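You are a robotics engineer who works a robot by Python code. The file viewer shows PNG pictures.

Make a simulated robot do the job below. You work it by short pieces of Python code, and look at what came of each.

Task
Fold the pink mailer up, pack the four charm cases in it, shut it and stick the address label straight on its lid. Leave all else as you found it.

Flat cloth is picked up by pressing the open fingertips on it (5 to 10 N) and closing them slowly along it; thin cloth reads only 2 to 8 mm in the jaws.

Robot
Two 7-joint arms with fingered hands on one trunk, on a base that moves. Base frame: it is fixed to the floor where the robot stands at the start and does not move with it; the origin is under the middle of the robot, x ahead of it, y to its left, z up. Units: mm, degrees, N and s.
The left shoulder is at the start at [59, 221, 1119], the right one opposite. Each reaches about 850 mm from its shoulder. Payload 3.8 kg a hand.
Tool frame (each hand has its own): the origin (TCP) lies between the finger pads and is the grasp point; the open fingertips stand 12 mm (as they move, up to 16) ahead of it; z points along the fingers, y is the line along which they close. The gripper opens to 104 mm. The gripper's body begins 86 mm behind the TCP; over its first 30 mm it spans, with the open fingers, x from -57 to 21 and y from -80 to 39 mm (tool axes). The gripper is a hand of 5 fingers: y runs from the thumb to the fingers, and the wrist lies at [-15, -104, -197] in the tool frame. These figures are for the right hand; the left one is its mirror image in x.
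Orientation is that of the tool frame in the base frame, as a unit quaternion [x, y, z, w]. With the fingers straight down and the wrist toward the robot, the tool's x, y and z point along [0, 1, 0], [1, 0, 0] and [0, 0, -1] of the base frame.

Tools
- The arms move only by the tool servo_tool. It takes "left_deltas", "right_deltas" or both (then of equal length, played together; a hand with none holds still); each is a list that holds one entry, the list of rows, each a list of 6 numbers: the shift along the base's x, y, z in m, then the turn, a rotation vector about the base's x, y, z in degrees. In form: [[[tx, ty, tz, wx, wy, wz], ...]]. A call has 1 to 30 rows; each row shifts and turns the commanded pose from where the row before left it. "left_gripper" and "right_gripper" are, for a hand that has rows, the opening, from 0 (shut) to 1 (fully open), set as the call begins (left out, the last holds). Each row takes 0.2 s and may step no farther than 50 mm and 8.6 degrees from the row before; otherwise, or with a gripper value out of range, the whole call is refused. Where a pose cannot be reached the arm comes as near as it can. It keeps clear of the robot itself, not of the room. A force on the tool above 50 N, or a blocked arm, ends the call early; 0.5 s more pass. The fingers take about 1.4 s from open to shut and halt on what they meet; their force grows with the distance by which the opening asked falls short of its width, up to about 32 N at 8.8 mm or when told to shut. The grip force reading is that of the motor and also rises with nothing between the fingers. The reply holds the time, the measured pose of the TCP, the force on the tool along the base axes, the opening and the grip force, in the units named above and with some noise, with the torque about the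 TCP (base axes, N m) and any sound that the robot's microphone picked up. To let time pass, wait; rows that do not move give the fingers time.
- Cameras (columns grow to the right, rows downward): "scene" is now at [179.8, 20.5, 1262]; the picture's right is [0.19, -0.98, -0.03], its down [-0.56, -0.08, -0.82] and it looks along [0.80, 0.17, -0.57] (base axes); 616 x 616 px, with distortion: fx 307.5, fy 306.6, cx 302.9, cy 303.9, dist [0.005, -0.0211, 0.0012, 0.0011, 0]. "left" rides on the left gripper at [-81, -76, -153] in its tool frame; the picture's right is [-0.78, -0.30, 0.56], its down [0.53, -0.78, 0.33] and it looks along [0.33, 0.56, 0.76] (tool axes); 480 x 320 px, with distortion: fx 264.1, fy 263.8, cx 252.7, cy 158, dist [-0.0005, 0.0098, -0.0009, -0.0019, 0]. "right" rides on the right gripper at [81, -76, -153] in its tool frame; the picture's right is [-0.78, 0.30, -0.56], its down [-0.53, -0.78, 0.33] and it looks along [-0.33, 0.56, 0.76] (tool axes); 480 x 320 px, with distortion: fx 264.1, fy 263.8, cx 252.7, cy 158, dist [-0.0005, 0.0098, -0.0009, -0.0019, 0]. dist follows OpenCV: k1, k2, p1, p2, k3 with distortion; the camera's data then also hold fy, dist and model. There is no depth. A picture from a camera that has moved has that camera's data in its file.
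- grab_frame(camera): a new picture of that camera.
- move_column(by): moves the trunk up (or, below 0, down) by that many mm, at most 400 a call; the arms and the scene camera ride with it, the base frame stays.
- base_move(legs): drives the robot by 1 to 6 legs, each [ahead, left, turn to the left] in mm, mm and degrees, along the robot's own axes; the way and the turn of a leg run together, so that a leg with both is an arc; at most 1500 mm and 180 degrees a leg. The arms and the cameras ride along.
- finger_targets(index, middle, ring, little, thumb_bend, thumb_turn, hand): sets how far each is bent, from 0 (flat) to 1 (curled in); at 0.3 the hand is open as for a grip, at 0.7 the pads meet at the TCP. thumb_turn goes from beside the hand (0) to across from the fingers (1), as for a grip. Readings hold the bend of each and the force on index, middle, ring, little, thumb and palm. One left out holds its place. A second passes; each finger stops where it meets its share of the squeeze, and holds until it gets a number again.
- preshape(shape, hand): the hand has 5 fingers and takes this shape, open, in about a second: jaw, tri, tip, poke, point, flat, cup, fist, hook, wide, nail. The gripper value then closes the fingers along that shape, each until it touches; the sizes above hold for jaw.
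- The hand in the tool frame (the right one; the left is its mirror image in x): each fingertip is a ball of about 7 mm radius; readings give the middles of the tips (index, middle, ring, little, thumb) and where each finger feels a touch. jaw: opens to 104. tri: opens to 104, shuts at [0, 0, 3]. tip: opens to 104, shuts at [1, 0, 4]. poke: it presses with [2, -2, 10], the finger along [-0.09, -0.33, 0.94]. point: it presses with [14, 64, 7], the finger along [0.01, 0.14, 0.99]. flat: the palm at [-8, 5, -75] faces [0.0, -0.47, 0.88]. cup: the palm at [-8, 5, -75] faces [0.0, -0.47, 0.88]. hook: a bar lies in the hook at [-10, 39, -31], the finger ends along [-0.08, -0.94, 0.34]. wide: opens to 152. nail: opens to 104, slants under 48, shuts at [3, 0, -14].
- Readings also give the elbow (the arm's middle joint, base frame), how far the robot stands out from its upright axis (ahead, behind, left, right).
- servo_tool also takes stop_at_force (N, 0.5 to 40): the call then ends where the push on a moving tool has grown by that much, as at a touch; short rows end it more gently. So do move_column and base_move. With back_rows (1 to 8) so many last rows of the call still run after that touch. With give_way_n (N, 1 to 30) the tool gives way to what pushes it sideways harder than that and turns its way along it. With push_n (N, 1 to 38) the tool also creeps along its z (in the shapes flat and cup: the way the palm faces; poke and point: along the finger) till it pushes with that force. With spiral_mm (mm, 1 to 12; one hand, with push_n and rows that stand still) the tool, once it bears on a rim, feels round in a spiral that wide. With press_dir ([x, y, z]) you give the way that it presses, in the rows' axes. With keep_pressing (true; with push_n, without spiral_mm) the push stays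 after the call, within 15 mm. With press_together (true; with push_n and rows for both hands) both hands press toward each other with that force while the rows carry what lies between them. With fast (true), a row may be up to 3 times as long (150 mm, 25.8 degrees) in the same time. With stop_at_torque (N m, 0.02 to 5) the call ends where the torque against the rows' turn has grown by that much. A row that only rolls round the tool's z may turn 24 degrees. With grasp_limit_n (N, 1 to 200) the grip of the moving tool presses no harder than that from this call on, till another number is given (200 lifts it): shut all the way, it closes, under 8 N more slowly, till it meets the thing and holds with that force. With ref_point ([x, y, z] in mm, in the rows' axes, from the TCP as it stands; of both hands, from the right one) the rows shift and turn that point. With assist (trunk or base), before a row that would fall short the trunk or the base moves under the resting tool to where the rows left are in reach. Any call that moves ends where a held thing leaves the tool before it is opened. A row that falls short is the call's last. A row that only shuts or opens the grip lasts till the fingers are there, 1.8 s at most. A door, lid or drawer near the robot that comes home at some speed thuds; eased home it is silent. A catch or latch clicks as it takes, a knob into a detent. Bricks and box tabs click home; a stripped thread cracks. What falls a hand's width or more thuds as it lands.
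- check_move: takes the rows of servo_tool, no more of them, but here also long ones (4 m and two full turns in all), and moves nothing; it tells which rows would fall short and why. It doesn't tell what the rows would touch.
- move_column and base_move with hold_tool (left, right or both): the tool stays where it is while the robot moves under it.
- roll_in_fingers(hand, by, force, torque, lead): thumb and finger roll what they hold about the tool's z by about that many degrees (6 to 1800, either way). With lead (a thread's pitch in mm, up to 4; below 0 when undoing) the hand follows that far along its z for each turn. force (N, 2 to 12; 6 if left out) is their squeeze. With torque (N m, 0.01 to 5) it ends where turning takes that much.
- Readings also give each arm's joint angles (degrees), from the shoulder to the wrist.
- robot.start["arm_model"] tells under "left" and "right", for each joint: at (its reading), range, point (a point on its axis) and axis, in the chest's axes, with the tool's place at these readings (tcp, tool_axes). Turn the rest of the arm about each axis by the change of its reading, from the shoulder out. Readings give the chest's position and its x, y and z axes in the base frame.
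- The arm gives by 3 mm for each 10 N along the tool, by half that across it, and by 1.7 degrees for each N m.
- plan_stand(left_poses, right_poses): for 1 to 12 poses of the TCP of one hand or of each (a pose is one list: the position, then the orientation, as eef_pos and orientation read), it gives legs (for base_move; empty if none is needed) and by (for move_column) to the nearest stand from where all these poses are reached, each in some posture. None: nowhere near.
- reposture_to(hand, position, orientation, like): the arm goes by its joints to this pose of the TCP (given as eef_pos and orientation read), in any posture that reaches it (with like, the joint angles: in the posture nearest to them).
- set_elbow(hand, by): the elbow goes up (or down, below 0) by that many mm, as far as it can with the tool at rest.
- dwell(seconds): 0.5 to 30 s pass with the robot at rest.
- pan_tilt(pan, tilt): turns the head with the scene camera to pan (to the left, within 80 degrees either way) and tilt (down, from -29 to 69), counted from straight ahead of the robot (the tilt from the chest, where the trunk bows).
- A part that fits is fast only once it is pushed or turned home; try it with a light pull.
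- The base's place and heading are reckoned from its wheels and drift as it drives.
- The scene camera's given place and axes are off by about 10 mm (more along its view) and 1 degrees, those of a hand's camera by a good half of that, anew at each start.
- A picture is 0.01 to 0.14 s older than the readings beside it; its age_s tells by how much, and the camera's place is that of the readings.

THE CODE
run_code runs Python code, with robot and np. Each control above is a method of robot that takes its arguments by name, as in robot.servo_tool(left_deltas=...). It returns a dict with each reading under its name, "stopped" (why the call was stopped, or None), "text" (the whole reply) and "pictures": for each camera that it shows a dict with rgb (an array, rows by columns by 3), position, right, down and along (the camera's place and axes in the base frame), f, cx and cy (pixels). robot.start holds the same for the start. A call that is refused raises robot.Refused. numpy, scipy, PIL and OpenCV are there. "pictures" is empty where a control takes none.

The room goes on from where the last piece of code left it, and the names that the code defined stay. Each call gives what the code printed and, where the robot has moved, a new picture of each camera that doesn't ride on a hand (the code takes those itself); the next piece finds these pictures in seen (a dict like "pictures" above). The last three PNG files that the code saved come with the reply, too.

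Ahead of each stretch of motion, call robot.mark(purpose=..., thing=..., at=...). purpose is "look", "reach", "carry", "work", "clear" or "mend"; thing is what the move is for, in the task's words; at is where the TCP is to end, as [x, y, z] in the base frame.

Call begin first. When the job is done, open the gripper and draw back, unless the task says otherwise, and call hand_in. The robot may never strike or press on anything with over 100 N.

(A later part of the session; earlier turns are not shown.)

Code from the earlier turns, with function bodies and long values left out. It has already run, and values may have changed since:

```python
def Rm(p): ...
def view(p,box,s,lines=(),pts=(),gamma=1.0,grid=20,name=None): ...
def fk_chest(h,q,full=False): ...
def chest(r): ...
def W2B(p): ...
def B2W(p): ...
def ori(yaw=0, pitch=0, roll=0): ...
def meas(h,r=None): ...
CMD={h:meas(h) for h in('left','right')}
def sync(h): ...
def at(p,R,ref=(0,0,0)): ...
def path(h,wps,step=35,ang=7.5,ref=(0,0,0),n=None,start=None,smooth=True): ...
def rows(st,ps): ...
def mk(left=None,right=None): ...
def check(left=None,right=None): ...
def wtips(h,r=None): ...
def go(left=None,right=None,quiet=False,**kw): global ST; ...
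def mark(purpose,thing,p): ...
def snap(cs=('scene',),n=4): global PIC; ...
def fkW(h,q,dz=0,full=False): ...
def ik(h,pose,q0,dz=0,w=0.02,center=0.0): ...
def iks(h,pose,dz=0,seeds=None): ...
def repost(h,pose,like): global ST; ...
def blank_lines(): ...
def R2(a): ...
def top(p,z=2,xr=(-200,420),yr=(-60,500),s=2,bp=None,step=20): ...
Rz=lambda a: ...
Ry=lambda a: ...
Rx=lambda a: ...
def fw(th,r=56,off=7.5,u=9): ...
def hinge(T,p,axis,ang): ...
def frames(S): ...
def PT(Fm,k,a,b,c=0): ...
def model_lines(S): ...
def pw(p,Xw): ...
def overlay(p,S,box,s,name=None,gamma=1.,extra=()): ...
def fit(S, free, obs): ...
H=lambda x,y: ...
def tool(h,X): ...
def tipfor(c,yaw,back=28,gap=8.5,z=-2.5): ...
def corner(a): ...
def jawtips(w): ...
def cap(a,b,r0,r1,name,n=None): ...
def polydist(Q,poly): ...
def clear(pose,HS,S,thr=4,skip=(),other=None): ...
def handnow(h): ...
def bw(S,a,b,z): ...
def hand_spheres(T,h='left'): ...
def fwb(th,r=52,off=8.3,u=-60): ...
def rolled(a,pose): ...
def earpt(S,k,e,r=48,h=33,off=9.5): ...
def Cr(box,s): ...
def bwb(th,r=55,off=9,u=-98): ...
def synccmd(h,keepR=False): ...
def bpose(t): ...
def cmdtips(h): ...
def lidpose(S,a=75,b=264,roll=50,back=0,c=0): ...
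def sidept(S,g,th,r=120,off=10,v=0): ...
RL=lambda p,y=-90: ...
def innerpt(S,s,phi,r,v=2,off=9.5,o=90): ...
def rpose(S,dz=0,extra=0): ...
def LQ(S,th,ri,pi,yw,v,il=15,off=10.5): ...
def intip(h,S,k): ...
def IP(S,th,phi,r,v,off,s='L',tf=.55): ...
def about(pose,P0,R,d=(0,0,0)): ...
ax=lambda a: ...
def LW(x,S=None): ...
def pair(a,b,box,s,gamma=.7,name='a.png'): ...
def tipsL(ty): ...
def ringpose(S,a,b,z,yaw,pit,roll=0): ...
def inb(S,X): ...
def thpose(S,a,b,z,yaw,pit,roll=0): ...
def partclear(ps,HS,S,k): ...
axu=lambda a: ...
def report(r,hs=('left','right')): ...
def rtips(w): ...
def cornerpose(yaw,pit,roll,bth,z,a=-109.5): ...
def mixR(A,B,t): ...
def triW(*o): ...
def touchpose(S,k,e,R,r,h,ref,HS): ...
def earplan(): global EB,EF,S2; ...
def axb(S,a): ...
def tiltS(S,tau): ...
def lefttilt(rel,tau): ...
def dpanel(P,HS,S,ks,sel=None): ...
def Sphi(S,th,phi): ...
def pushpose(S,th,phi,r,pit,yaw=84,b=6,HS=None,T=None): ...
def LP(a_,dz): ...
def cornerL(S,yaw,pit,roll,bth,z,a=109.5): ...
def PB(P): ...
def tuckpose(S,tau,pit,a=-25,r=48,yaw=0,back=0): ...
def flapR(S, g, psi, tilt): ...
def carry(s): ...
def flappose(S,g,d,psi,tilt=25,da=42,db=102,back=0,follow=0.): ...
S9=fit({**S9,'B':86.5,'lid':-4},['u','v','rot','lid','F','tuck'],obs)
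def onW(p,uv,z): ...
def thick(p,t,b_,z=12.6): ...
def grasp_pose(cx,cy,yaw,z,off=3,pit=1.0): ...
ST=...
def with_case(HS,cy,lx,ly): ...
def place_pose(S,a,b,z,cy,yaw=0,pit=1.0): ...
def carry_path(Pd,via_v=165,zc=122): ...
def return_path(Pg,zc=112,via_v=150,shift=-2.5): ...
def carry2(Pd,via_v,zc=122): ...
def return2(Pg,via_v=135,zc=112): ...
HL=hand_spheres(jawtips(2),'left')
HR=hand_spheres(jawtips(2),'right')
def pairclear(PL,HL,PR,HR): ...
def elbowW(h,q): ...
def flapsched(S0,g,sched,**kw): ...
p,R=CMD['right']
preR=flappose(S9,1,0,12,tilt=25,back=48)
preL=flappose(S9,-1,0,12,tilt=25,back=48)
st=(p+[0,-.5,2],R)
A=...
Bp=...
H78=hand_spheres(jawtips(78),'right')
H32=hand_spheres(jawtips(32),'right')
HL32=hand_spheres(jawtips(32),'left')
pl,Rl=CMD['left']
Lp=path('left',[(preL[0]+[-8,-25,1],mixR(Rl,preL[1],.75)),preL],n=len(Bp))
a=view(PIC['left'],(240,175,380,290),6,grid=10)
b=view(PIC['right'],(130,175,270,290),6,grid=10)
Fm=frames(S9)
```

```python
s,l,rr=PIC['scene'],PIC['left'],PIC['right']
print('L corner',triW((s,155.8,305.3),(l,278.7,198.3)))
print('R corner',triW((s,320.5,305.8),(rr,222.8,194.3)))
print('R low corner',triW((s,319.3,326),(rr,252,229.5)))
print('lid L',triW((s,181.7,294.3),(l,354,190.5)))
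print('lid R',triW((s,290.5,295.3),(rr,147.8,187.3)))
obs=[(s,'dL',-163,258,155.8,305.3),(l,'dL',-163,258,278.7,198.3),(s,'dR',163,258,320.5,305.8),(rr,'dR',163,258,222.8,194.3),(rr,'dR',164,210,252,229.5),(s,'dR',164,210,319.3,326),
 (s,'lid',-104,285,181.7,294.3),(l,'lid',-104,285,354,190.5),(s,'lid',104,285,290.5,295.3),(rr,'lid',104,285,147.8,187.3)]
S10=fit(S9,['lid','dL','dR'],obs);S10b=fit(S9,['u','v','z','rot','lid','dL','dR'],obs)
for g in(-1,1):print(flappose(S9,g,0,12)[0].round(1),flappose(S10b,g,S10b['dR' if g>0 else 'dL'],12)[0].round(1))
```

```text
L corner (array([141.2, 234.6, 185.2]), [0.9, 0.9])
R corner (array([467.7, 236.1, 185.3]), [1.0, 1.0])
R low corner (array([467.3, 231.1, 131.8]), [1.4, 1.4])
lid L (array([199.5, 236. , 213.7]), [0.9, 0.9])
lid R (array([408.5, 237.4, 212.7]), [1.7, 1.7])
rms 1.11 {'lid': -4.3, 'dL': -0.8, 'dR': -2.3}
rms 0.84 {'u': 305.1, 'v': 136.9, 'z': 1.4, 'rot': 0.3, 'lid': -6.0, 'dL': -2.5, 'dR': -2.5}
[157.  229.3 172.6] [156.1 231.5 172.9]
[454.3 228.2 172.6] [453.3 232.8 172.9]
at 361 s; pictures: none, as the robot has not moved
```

```python
S10={**S9,'lid':-4.3,'u':304.7,'rot':0.0}
PL0=flappose(S10,-1,-1,12);PR0=flappose(S10,1,-2,12)
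print(PL0[0],PR0[0])
Lp=path('left',[(PL0[0]+[-20,-1.5,9],PL0[1]),PL0],n=4);Rp=path('right',[(PR0[0]+[20,-1.5,9],PR0[1]),PR0],n=4)
for i in range(4):print(clear(Lp[i],HL32,S10,thr=14),clear(Rp[i],H32,S10,thr=14))
check(left=Lp,right=Rp)
mark('reach','dust flaps of the pink mailer',PR0[0])
r=go(left=Lp,right=Rp,right_gripper=32/152,left_gripper=32/104,grasp_limit_n=20)
snap(('left','right'),4)
a=overlay(PIC['left'],S10,(0,0,480,320),2);b=overlay(PIC['right'],S10,(0,0,480,320),2)
a.save('l.png');b.save('r.png')
```

```text
[156.04688844 232.42425665 172.09688855] [453.3339231  233.15025467 171.99743919]
{} {}
{'dL': ('indextip', 13.2)} {}
{'dL': ('indextip', 14.0)} {}
{} {'dR': ('thumbtip', 13.4)}
CHECK every row is in reach
left fingertips at the last pose, as now bent (base frame): [[694.0, 464.0, 1026.0], [691.0, 471.0, 1011.0], [689.0, 481.0, 998.0], [684.0, 497.0, 989.0], [648.0, 452.0, 1021.0]]
right fingertips at the last pose, as now bent (base frame): [[756.0, 170.0, 1026.0], [755.0, 163.0, 1010.0], [755.0, 152.0, 997.0], [753.0, 134.0, 990.0], [663.0, 174.0, 1020.0]]
t 361.9 stopped: None
  > left joints allow a turn about the tool's z of: [70.0, 0.0]
  > right joints allow a turn about the tool's z of: [170.0, -120.0]
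left W [156.6 230.6 173.7] err [ 0.6 -1.8  1.6] [-0.3  0.1  0.1] F [-0.  -0.8 -0.3] w 32.5 ff [0.1, 0.0, 0.1, 0.1, 0.0, 0.1] q [ 25  66 -46  86 -28  22 162]
right W [454.4 232.7 173.5] err [ 1.1 -0.4  1.5] [ 0.   0.2 -0.1] F [ 0.3 -0.6 -0.7] w 30.1 ff [0.0, 0.0, 0.2, 0.0, 0.0, 0.0] q [ 37  44 -62  98  17 -14 112]
at 362 s; pictures: scene, l.png, r.png
```

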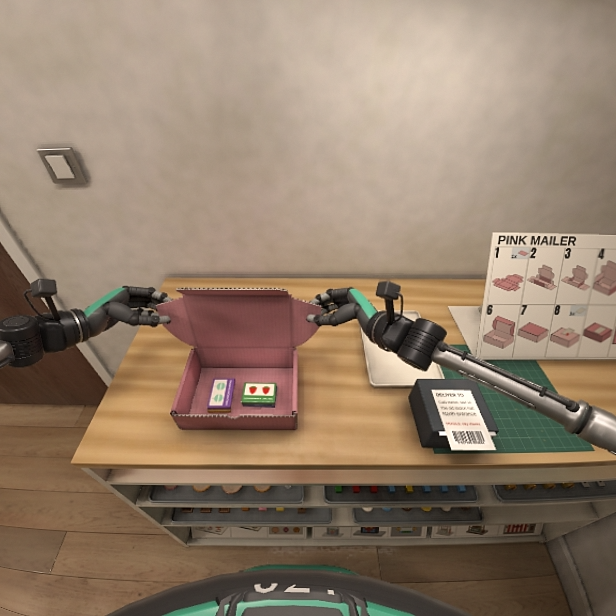

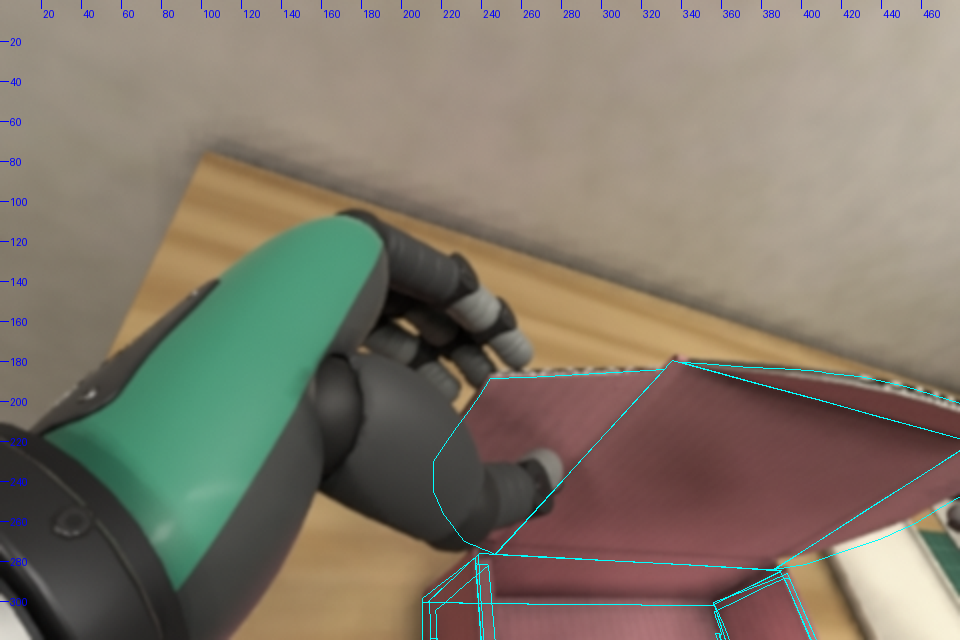

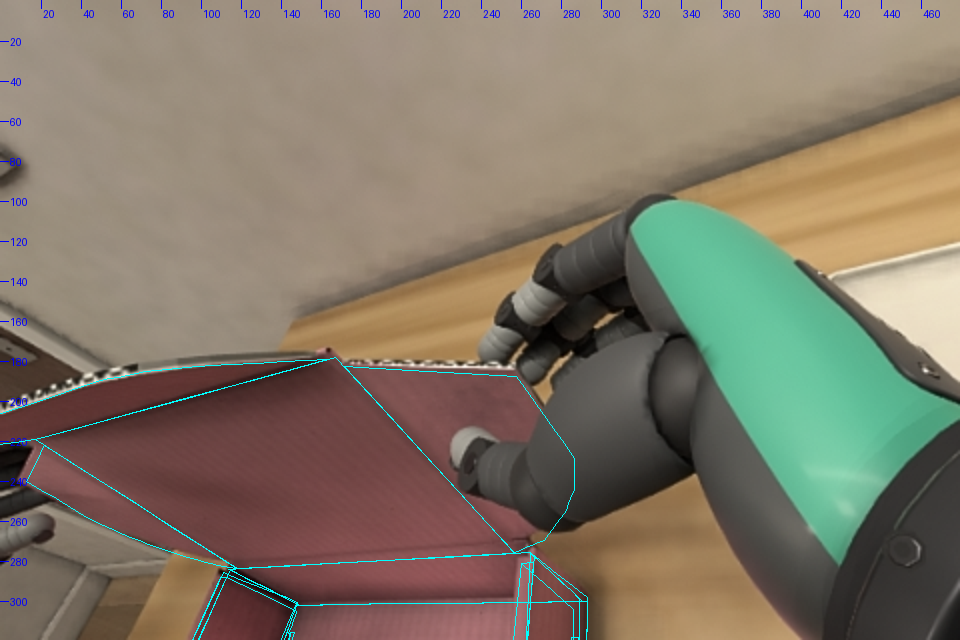

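```python
Lp=[(PL0[0]+[0,.5,-.5],PL0[1])]*3;Rp=[(PR0[0]+[0,1.5,-.5],PR0[1])]*3
r=go(left=Lp,right=Rp,right_gripper=0,left_gripper=0,grasp_limit_n=20)
print(ST['left_fingertips'],ST['right_fingertips'],ST['left_torque'],ST['right_torque'])
snap(('scene','left','right'),4)
a=overlay(PIC['left'],S10,(0,0,480,320),2);b=overlay(PIC['right'],S10,(0,0,480,320),2)
a.save('l.png');b.save('r.png');overlay(PIC['scene'],S10,(130,260,350,450),4,name='s.png')
```

```text
t 363.0 stopped: None
  > left_mean force: [0.05, 0.13, 0.12]
  > right_mean force: [-0.08, 0.21, -0.26]
  > left joints allow a turn about the tool's z of: [70.0, 0.0]
  > right joints allow a turn about the tool's z of: [170.0, -120.0]
left W [156.9 233.2 171.2] err [ 0.8  0.2 -0.4] [-0.3  0.1  0.1] F [-0.2  1.   1.2] w 2.3 ff [0.2, 0.1, 0.0, 0.0, 0.1, 0.0] q [ 25  65 -46  86 -28  22 162]
right W [453.7 233.4 172.1] err [ 0.3 -1.2  0.6] [ 0.   0.2 -0.1] F [0.2 0.6 0.4] w 7.9 ff [0.0, 0.0, 0.3, 0.0, 0.0, 0.0] q [ 37  44 -62  98  17 -14 112]
[[-5.3, 6.2, 5.4], [11.0, 9.6, 3.6], [26.0, 12.3, 0.2], [41.9, 10.9, -12.0], [0.0, -12.1, 3.0]] [[5.7, 9.4, 4.3], [-10.7, 8.2, 4.1], [-28.0, 7.8, 0.5], [-42.5, 12.1, -11.5], [-0.3, -14.1, 2.7]] [0.01, -0.01, 0.04] [0.01, -0.01, -0.02]
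at 364 s; pictures: scene, l.png, r.png, s.png
```

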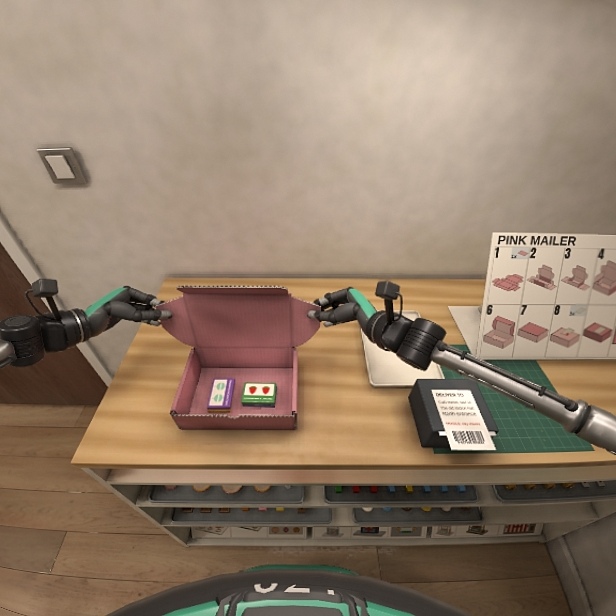

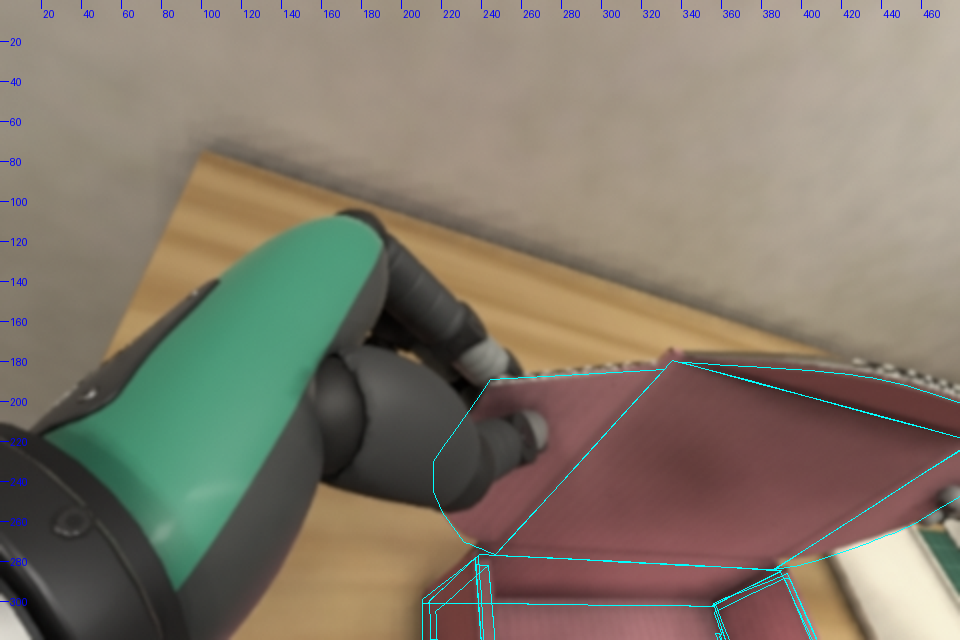

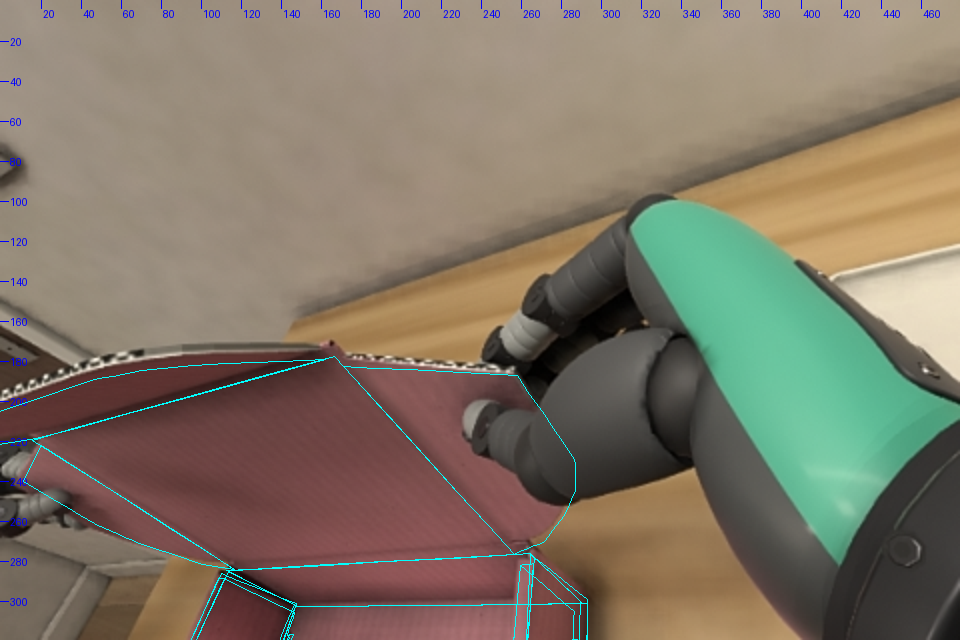

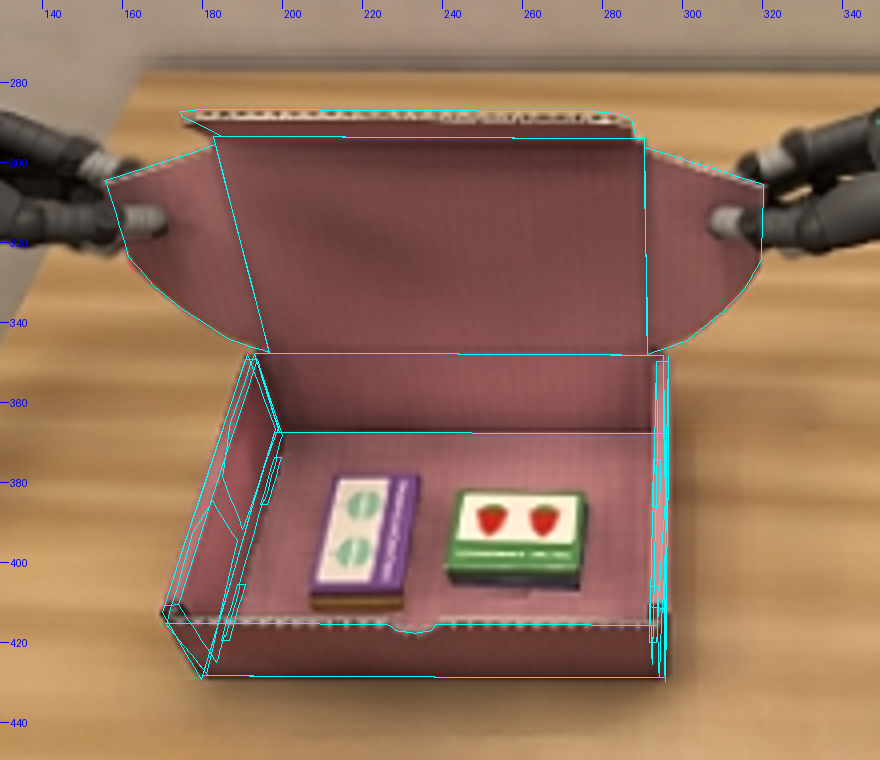

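```python
ST=robot.dwell(seconds=0.5);report(ST)
print(ST['left_fingertips'],ST['right_fingertips'],ST['left_torque'],ST['right_torque'],ST['left_grasp_force'],ST['right_grasp_force'])
```

```text
t 364.3 stopped: None
  > left_mean force: [0.35, -1.45, -0.15]
  > left_touch: [[-6.0, 0.3, 4.4], [10.3, -1.0, 2.0], [27.2, -2.3, 0.3], -, [-0.4, -4.3, 4.1]]
  > right_mean force: [-0.07, 1.02, 0.0]
  > right_touch: [[4.3, -1.4, 1.3], [-10.8, -0.9, 1.7], [-26.9, -2.1, -0.9], -, [-1.2, -4.1, 3.6]]
left W [157.2 233.4 170.8] err [ 1.2  0.5 -0.8] [-0.2  0.3 -0.1] F [ 1.9 -0.3 -0.2] w 0.3 ff [11.5, 3.7, 3.7, 0.0, 18.6, 0.0] q [ 25  65 -46  86 -28  23 162]
right W [453.9 234.5 173.9] err [ 0.6 -0.1  2.4] [0.1 0.1 0. ] F [-1.1 -0.2 -0.8] w 0.0 ff [9.0, 4.8, 2.6, 0.0, 16.3, 0.0] q [ 37  44 -62  98  17 -14 112]
[[-5.5, 4.1, 5.3], [10.3, 3.3, 3.3], [26.8, 3.3, 1.1], [42.2, 1.6, -12.2], [-1.6, -7.3, 2.9]] [[2.9, 4.1, 2.5], [-10.8, 3.1, 3.2], [-27.7, 2.4, -0.4], [-43.5, 1.9, -12.4], [0.1, -8.9, 1.5]] [0.03, -0.01, -0.05] [0.0, -0.08, 0.03] 19.9 19.9
at 364 s; pictures: scene
```

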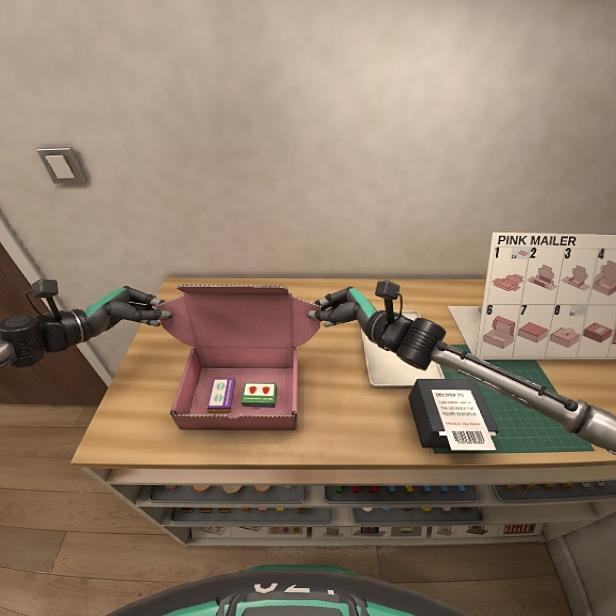

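```python
S10['u']=305.3
def fp(g,d,psi,lid,tl=25,S=None,da=41.7):
    S={**(S or S10),'lid':lid};k='dR' if g>0 else 'dL';Tm=frames({**S,k:d});R=flapR(S,g,psi,tl)
    return (PT(Tm,k,g*(104+da),141.5+101.5)-R@np.array([0,-2.3,3]),R)
print(fp(-1,8,12,-6.2)[0],CMD['left'][0],fp(1,8,12,-6.2)[0],CMD['right'][0])
sch=[(13,17,-6),(20,24,-5),(28,31,-4),(36,37,-3),(45,43,-2),(54,48,-1),(63,53,0)]
Lp=[fp(-1,*x) for x in sch];Rp=[fp(1,*x) for x in sch]
check(left=Lp,right=Rp)
mark('work','dust flaps of the pink mailer',fp(1,97,66,8)[0])
r=go(left=Lp,right=Rp,right_gripper=0,left_gripper=0,grasp_limit_n=20)
print(ST['left_torque'],ST['right_torque'])
snap(('scene','left','right'),4)
Sx={**S10,'lid':0,'dL':63,'dR':63}
a=overlay(PIC['left'],Sx,(0,0,480,320),2);b=overlay(PIC['right'],Sx,(0,0,480,320),2)
a.save('l.png');b.save('r.png');overlay(PIC['scene'],Sx,(130,260,350,450),4,name='s.png')
```

```text
[156.86811628 231.48591241 172.16682179] [156.04688844 232.92425665 171.59688855] [453.73188372 231.48591241 172.16682179] [453.3339231  234.65025467 171.49743919]
CHECK every row is in reach
left fingertips at the last pose, as now bent (base frame): [[636.0, 434.0, 1028.0], [628.0, 438.0, 1014.0], [620.0, 441.0, 1000.0], [603.0, 449.0, 992.0], [626.0, 425.0, 1024.0]]
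right fingertips at the last pose, as now bent (base frame): [[666.0, 183.0, 1026.0], [662.0, 180.0, 1014.0], [655.0, 174.0, 1000.0], [641.0, 163.0, 991.0], [656.0, 191.0, 1024.0]]
t 366.1 stopped: None
  > left_touch: [[-5.6, 0.5, 4.8], [9.7, -0.9, 3.3], [27.7, -2.8, 1.1], -, [0.4, -2.6, 1.3]]
  > right_touch: [[1.9, -0.5, 2.7], [-11.1, -0.9, 1.8], [-26.5, -3.1, 0.3], -, [-1.3, -3.4, 2.7]]
  > left joints allow a turn about the tool's z of: [30.0, -130.0]
  > right joints allow a turn about the tool's z of: [40.0, -220.0]
left W [176.2 186.9 174.6] err [-2.7  0.2 -0.1] [-0.3  0.6  0.2] F [-3.6  0.7  0.1] w 0.3 ff [14.0, 4.4, 3.7, 0.0, 18.7, 0.0] q [-12  52 -18 121 -22 -40 146]
right W [434.9 186.  175.7] err [ 3.2 -0.8  1. ] [ 0.3  0.  -0.6] F [ 4.  -1.6  5. ] w 0.1 ff [11.4, 6.4, 2.0, 0.1, 17.1, 0.0] q [  3  12 -43 111 -45 -59 133]
[0.08, 0.02, 0.04] [-0.1, -0.01, 0.01]
at 366 s; pictures: scene, l.png, r.png, s.png
```

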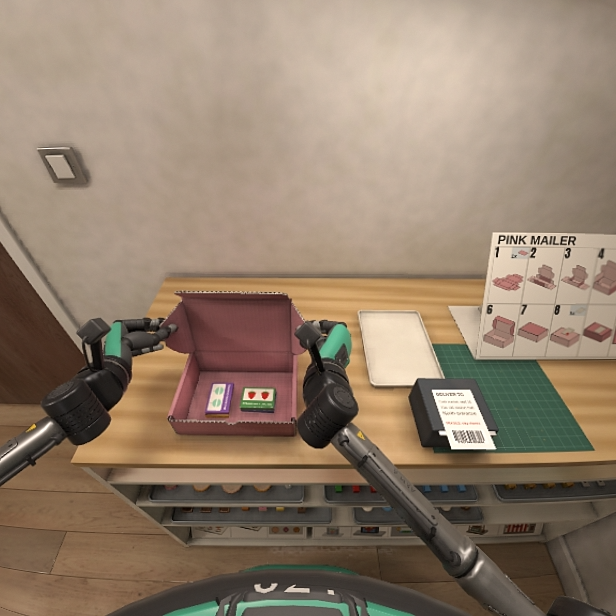

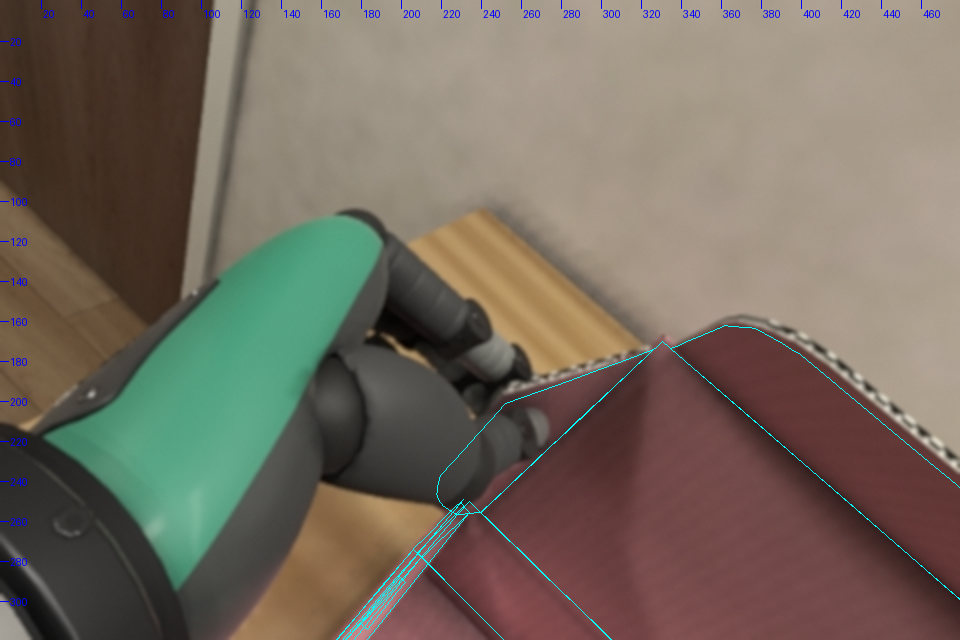

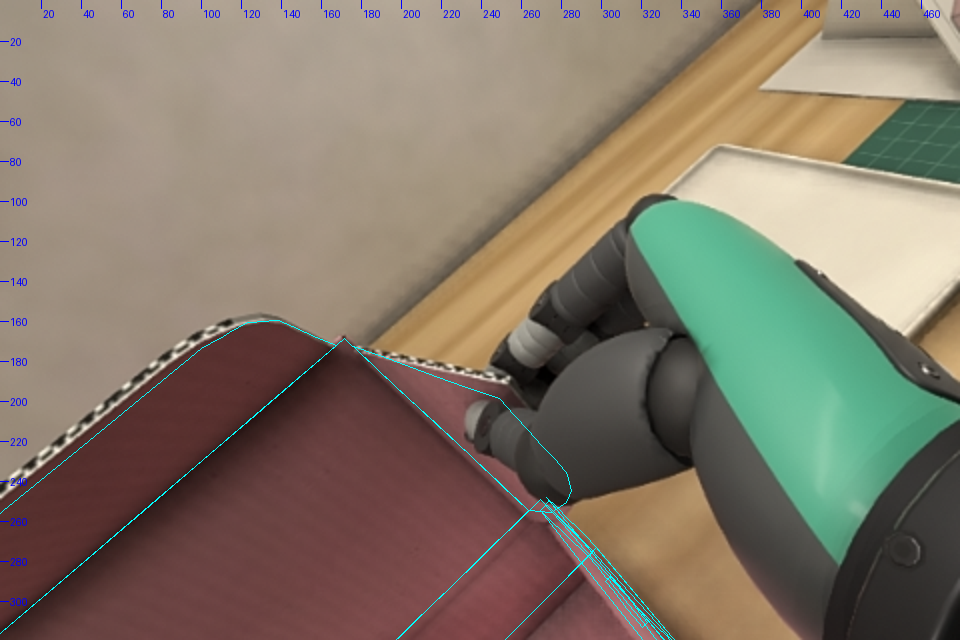

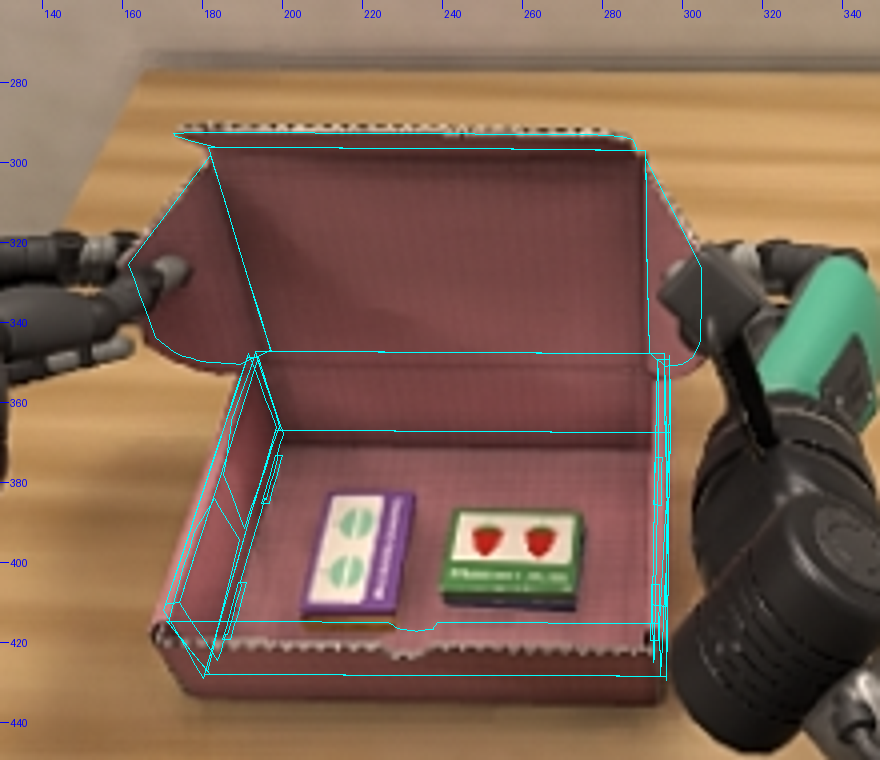

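```python
view(PIC['scene'],(150,280,320,445),6,grid=10,name='s.png')
a=view(PIC['left'],(210,150,400,300),5,grid=10);b=view(PIC['right'],(110,150,310,300),5,grid=10)
a.save('l.png');b.save('r.png')
```

```text
at 366 s; pictures: s.png, l.png, r.png
```

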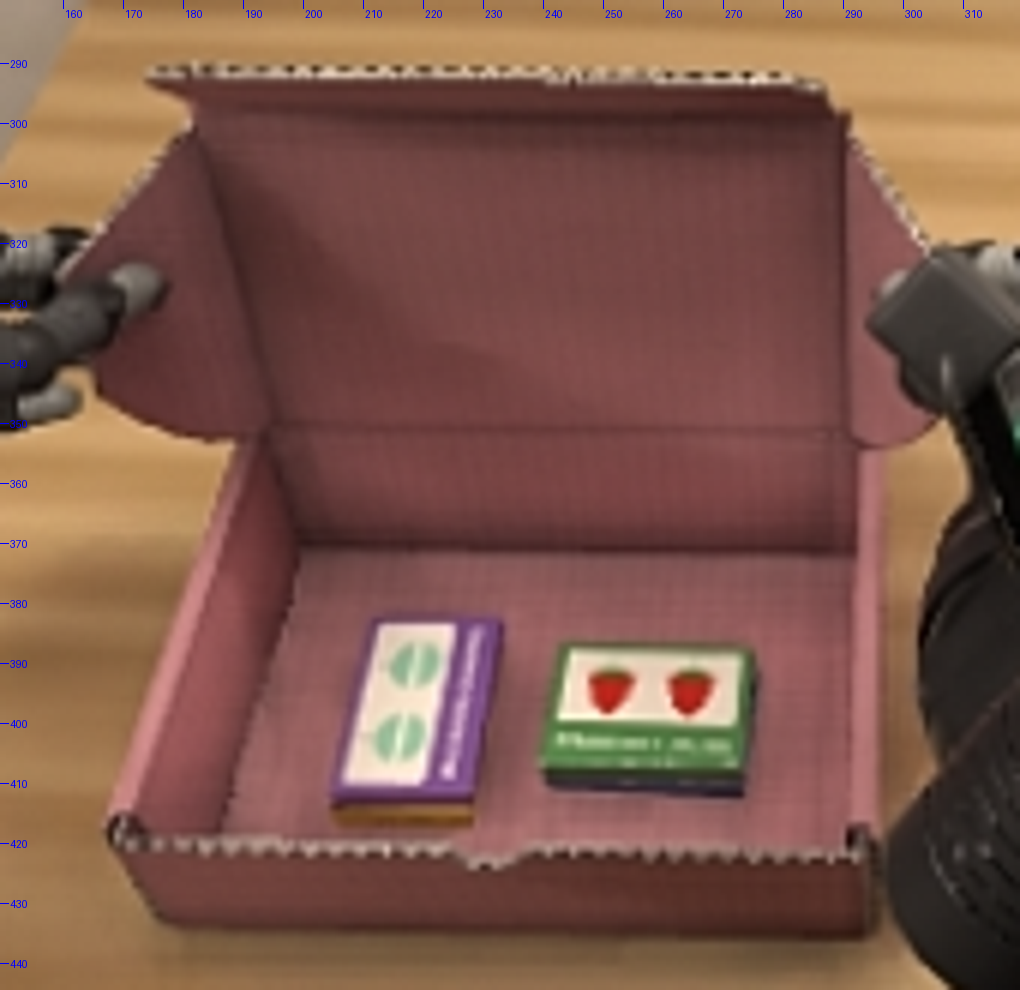

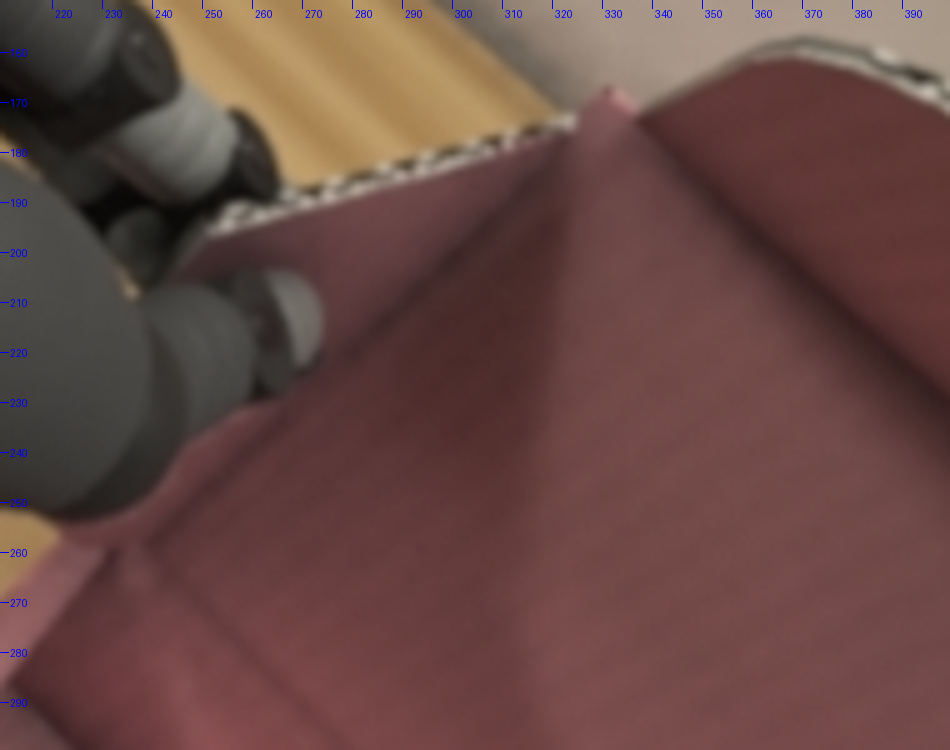

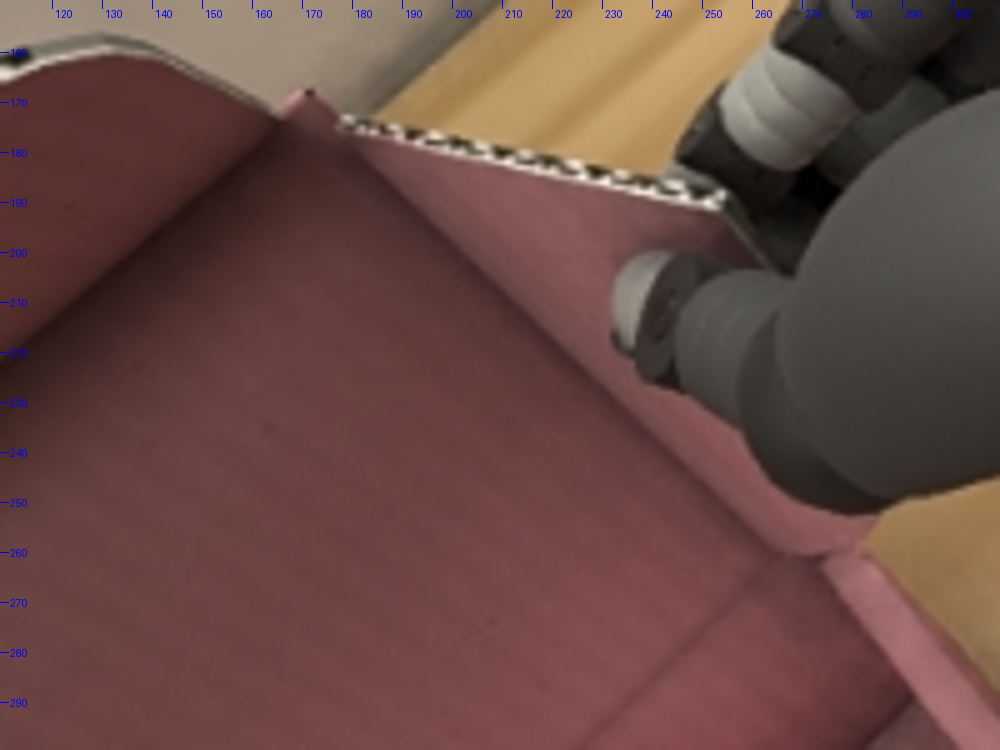

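```python
s,l,rr=PIC['scene'],PIC['left'],PIC['right']
obs=[(s,'F',-112.5,-142.5,167.5,419.8),(s,'F',112.5,-142.5,295,422.5),(s,'F',0,-131.5,231,423.5),(s,'floor',-112.5,-73,177,433),(s,'floor',112.5,-73,294,435.5),
 (s,'floor',-108,73,199.5,371),(s,'lid',-104,141.5,195,350.8),(s,'lid',104,141.5,290.5,351.5),
 (s,'lid',-104,285,181,297.5),(l,'lid',-104,285,331.5,168),(s,'lid',104,285,290.7,299),(rr,'lid',104,285,171.5,168.3),
 (s,'dL',-163,258,159.5,324.5),(l,'dL',-163,258,251.5,194.3),(rr,'dR',163,258,254,189.3),(l,'lid',-104,141.5,237,259.5),(rr,'lid',104,141.5,267.5,260.5)]
S11=fit({**S10,'dL':57,'dR':57},['u','v','rot','lid','dL','dR','F'],obs)
S11b=fit({**S10,'dL':57,'dR':57},['u','v','rot','lid','dL','dR','F','z','tx','B'],obs)
def pinch_in(S,h):
    g=1 if h=='right' else -1;T=np.array(ST[h+'_fingertips']);p,R=meas(h);c=((T[0]+T[1])/2*.5+T[4]*.5);c[0]=0
    X=p+R@c;Tm=frames(S)['dR' if g>0 else 'dL'];Q=(X-Tm[:3,3])@Tm[:3,:3];return (abs(Q[0])-104).round(1),(Q[1]-141.5).round(1),Q[2].round(1),c.round(1)
print(pinch_in(S11,'left'),pinch_in(S11,'right'))
```

```text
rms 1.15 {'u': 303.7, 'v': 132.7, 'rot': -0.6, 'lid': -3.6, 'dL': 60.4, 'dR': 54.5, 'F': 81.5}
rms 0.76 {'u': 304.2, 'v': 126.3, 'rot': -0.6, 'lid': 2.5, 'dL': 60.0, 'dR': 55.1, 'F': 83.3, 'z': 4.7, 'tx': -1.2, 'B': 82.6}
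(np.float64(41.1), np.float64(99.6), np.float64(-0.6), array([ 0. , -1.8,  3.6])) (np.float64(41.9), np.float64(101.2), np.float64(1.8), array([ 0. , -2.9,  2.5]))
at 366 s; pictures: none, as the robot has not moved
```

```python
S11={**S11,'v':132.0,'u':304.6,'rot':-0.4}
def fp(g,d,psi,lid,tl=25,S=None,da=41.5,db=100.3,dz=0):
    S={**(S or S11),'lid':lid};k='dR' if g>0 else 'dL';Tm=frames({**S,k:d});R=flapR(S,g,psi,tl)
    return (PT(Tm,k,g*(104+da),141.5+db)-R@np.array([0,-2.3,3])+[0,0,dz],R)
print(fp(-1,63,53,-3.6)[0],CMD['left'][0],fp(1,63,53,-3.6)[0],CMD['right'][0])
sch=[(69,56,-3,24.5),(76,59,-1.5,24),(83,62,.5,23.5),(90,65,3,23),(96,67,5.5,22.5),(101,69,8,22)]
Lp=[fp(-1,*x) for x in sch];Rp=[fp(1,*x) for x in sch]
print(np.array([x[0] for x in Lp]).round(1),pairclear(Lp[-1],HL,Rp[-1],HR))
c=check(left=Lp,right=Rp)
if 'every row' in c['text']:
    r=go(left=Lp,right=Rp,right_gripper=0,left_gripper=0,grasp_limit_n=14)
    print(ST['left_torque'],ST['right_torque'])
    snap(('scene','left','right'),4)
    Sx={**S11,'lid':8,'dL':95,'dR':95}
    a=overlay(PIC['left'],Sx,(0,0,480,320),2);b=overlay(PIC['right'],Sx,(0,0,480,320),2)
    a.save('l.png');b.save('r.png');overlay(PIC['scene'],Sx,(130,260,350,450),4,name='s.png')
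```

```text
[178.65303551 184.97912791 175.24136532] [178.89544556 186.74384701 174.7190273 ] [431.27439183 183.21546949 175.24136532] [431.70455444 186.74384701 174.7190273 ]
[[182.6 181.9 175.2]
 [187.5 177.5 174.5]
 [192.5 172.7 173.4]
 [197.6 167.8 171.7]
 [202.  163.5 169.8]
 [205.6 159.6 167.8]] (51.2, 'wrist', 'wrist')
CHECK every row is in reach
left fingertips at the last pose, as now bent (base frame): [[612.0, 406.0, 1022.0], [604.0, 408.0, 1007.0], [595.0, 408.0, 993.0], [578.0, 411.0, 983.0], [605.0, 395.0, 1018.0]]
right fingertips at the last pose, as now bent (base frame): [[634.0, 205.0, 1019.0], [629.0, 204.0, 1007.0], [621.0, 201.0, 992.0], [605.0, 194.0, 982.0], [626.0, 216.0, 1017.0]]
t 367.8 stopped: None
  > left_touch: [[-6.9, 3.1, 6.5], [8.5, 0.8, 6.5], [26.3, -3.8, 0.6], -, [-0.1, -3.4, 0.2]]
  > right_touch: [[6.7, 2.2, 4.9], [-7.5, 1.5, 9.4], [-25.9, -5.3, 2.5], -, [-0.7, -5.6, -1.8]]
  > left joints allow a turn about the tool's z of: [160.0, -130.0]
  > right joints allow a turn about the tool's z of: [10.0, -160.0]
left W [200.6 158.3 168.8] err [-5.  -1.3  1. ] [-0.   0.1  1.1] F [-7.9  0.2  1.4] w 0.3 ff [17.8, 4.2, 1.1, 0.0, 14.8, 0.0] q [-14  35 -24 124 -43 -58 151]
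right W [410.  156.9 169.9] err [ 5.9 -1.3  2.1] [ 0.5 -0.2 -1.2] F [6.6 0.3 2.3] w 0.1 ff [12.6, 6.2, 0.6, 0.0, 13.0, 0.0] q [  3   1 -51 101 -66 -76 149]
[0.08, -0.09, 0.28] [-0.03, -0.07, -0.21]
at 368 s; pictures: scene, l.png, r.png, s.png
```

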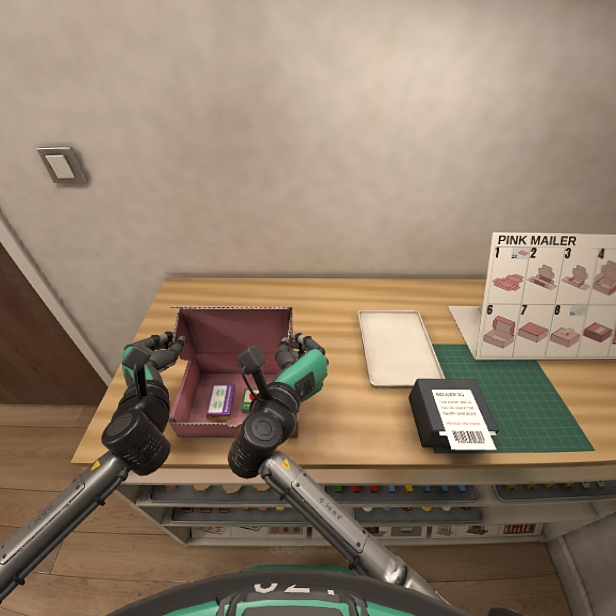

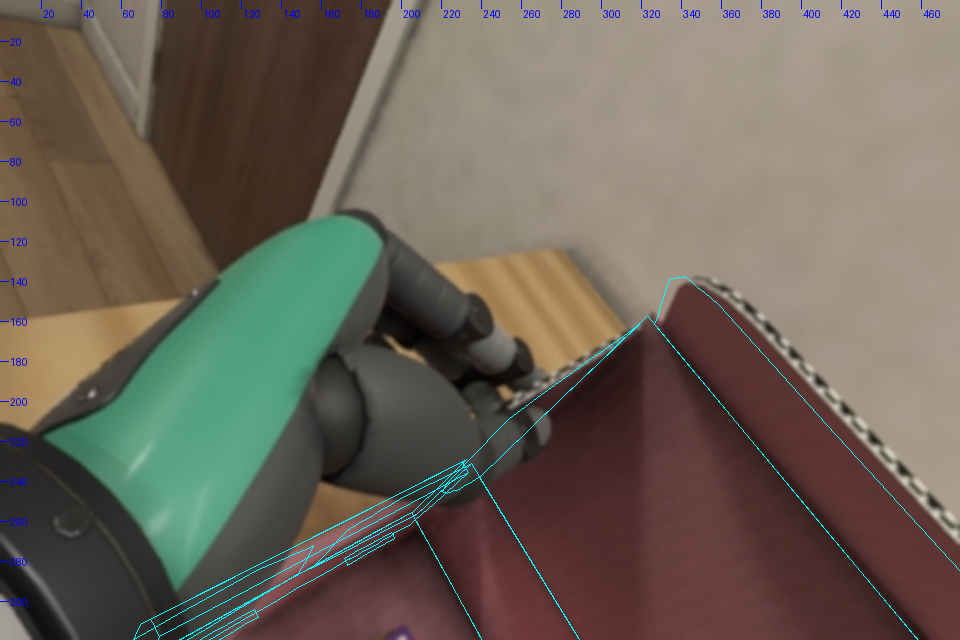

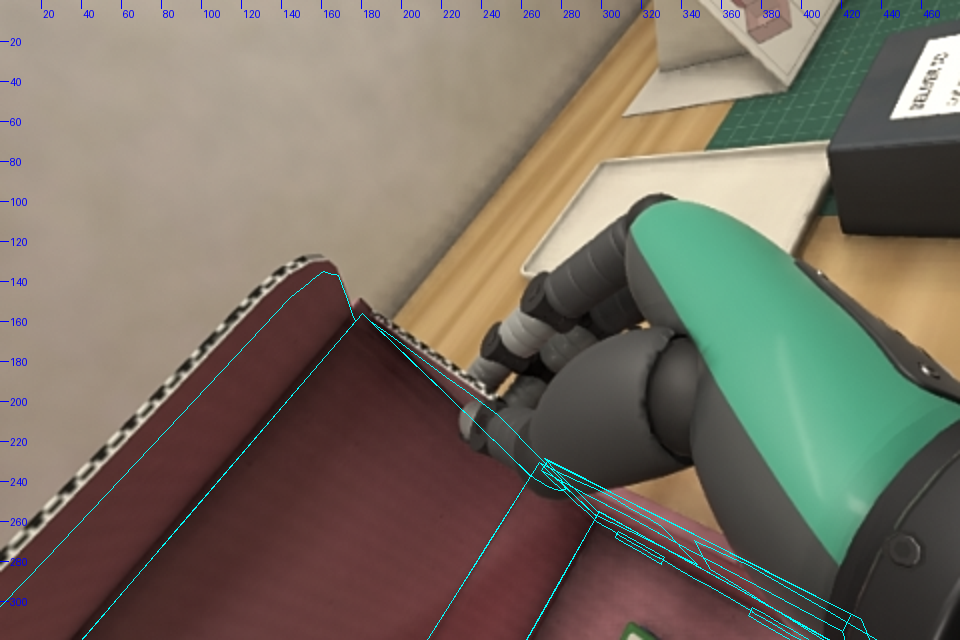

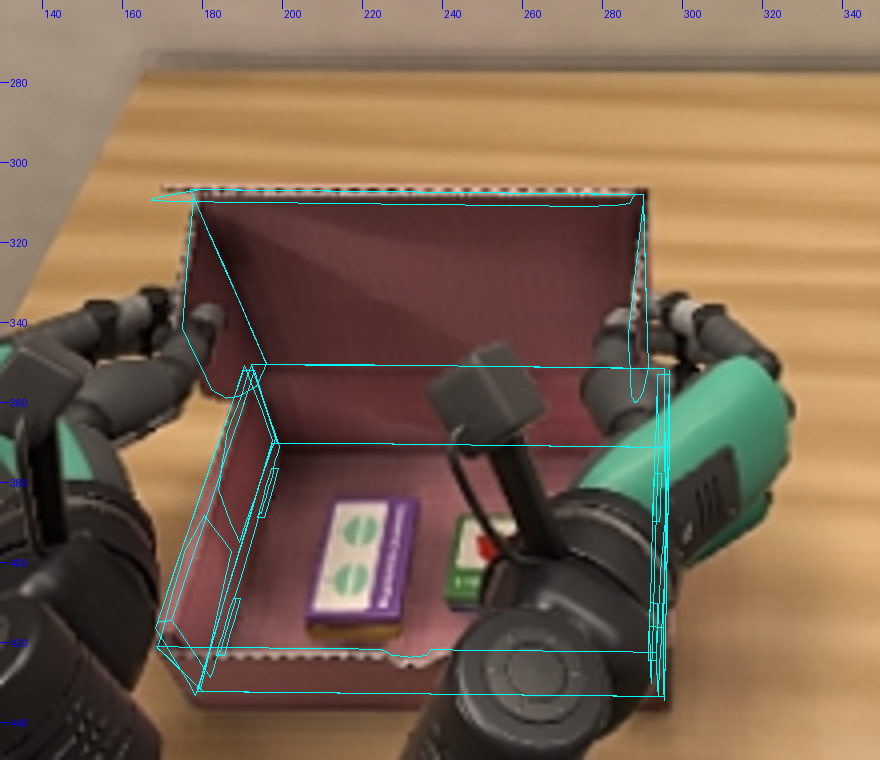

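```python
view(PIC['scene'],(155,295,310,445),6,grid=10,name='s.png',gamma=.8)
a=view(PIC['left'],(190,125,380,300),5,grid=10,gamma=.7);b=view(PIC['right'],(130,120,330,300),5,grid=10,gamma=.7)
a.save('l.png');b.save('r.png')
print(ST['left_fingertips'],ST['right_fingertips'])
```

```text
[[-7.0, 5.6, 5.2], [10.5, 5.3, 3.5], [27.0, 0.6, 0.2], [42.2, 1.6, -12.2], [-1.6, -7.3, 2.9]] [[5.8, 6.3, 4.6], [-11.0, 4.3, 3.7], [-27.8, -0.3, 0.4], [-43.5, 1.9, -12.4], [1.0, -9.7, 3.4]]
at 368 s; pictures: s.png, l.png, r.png
```

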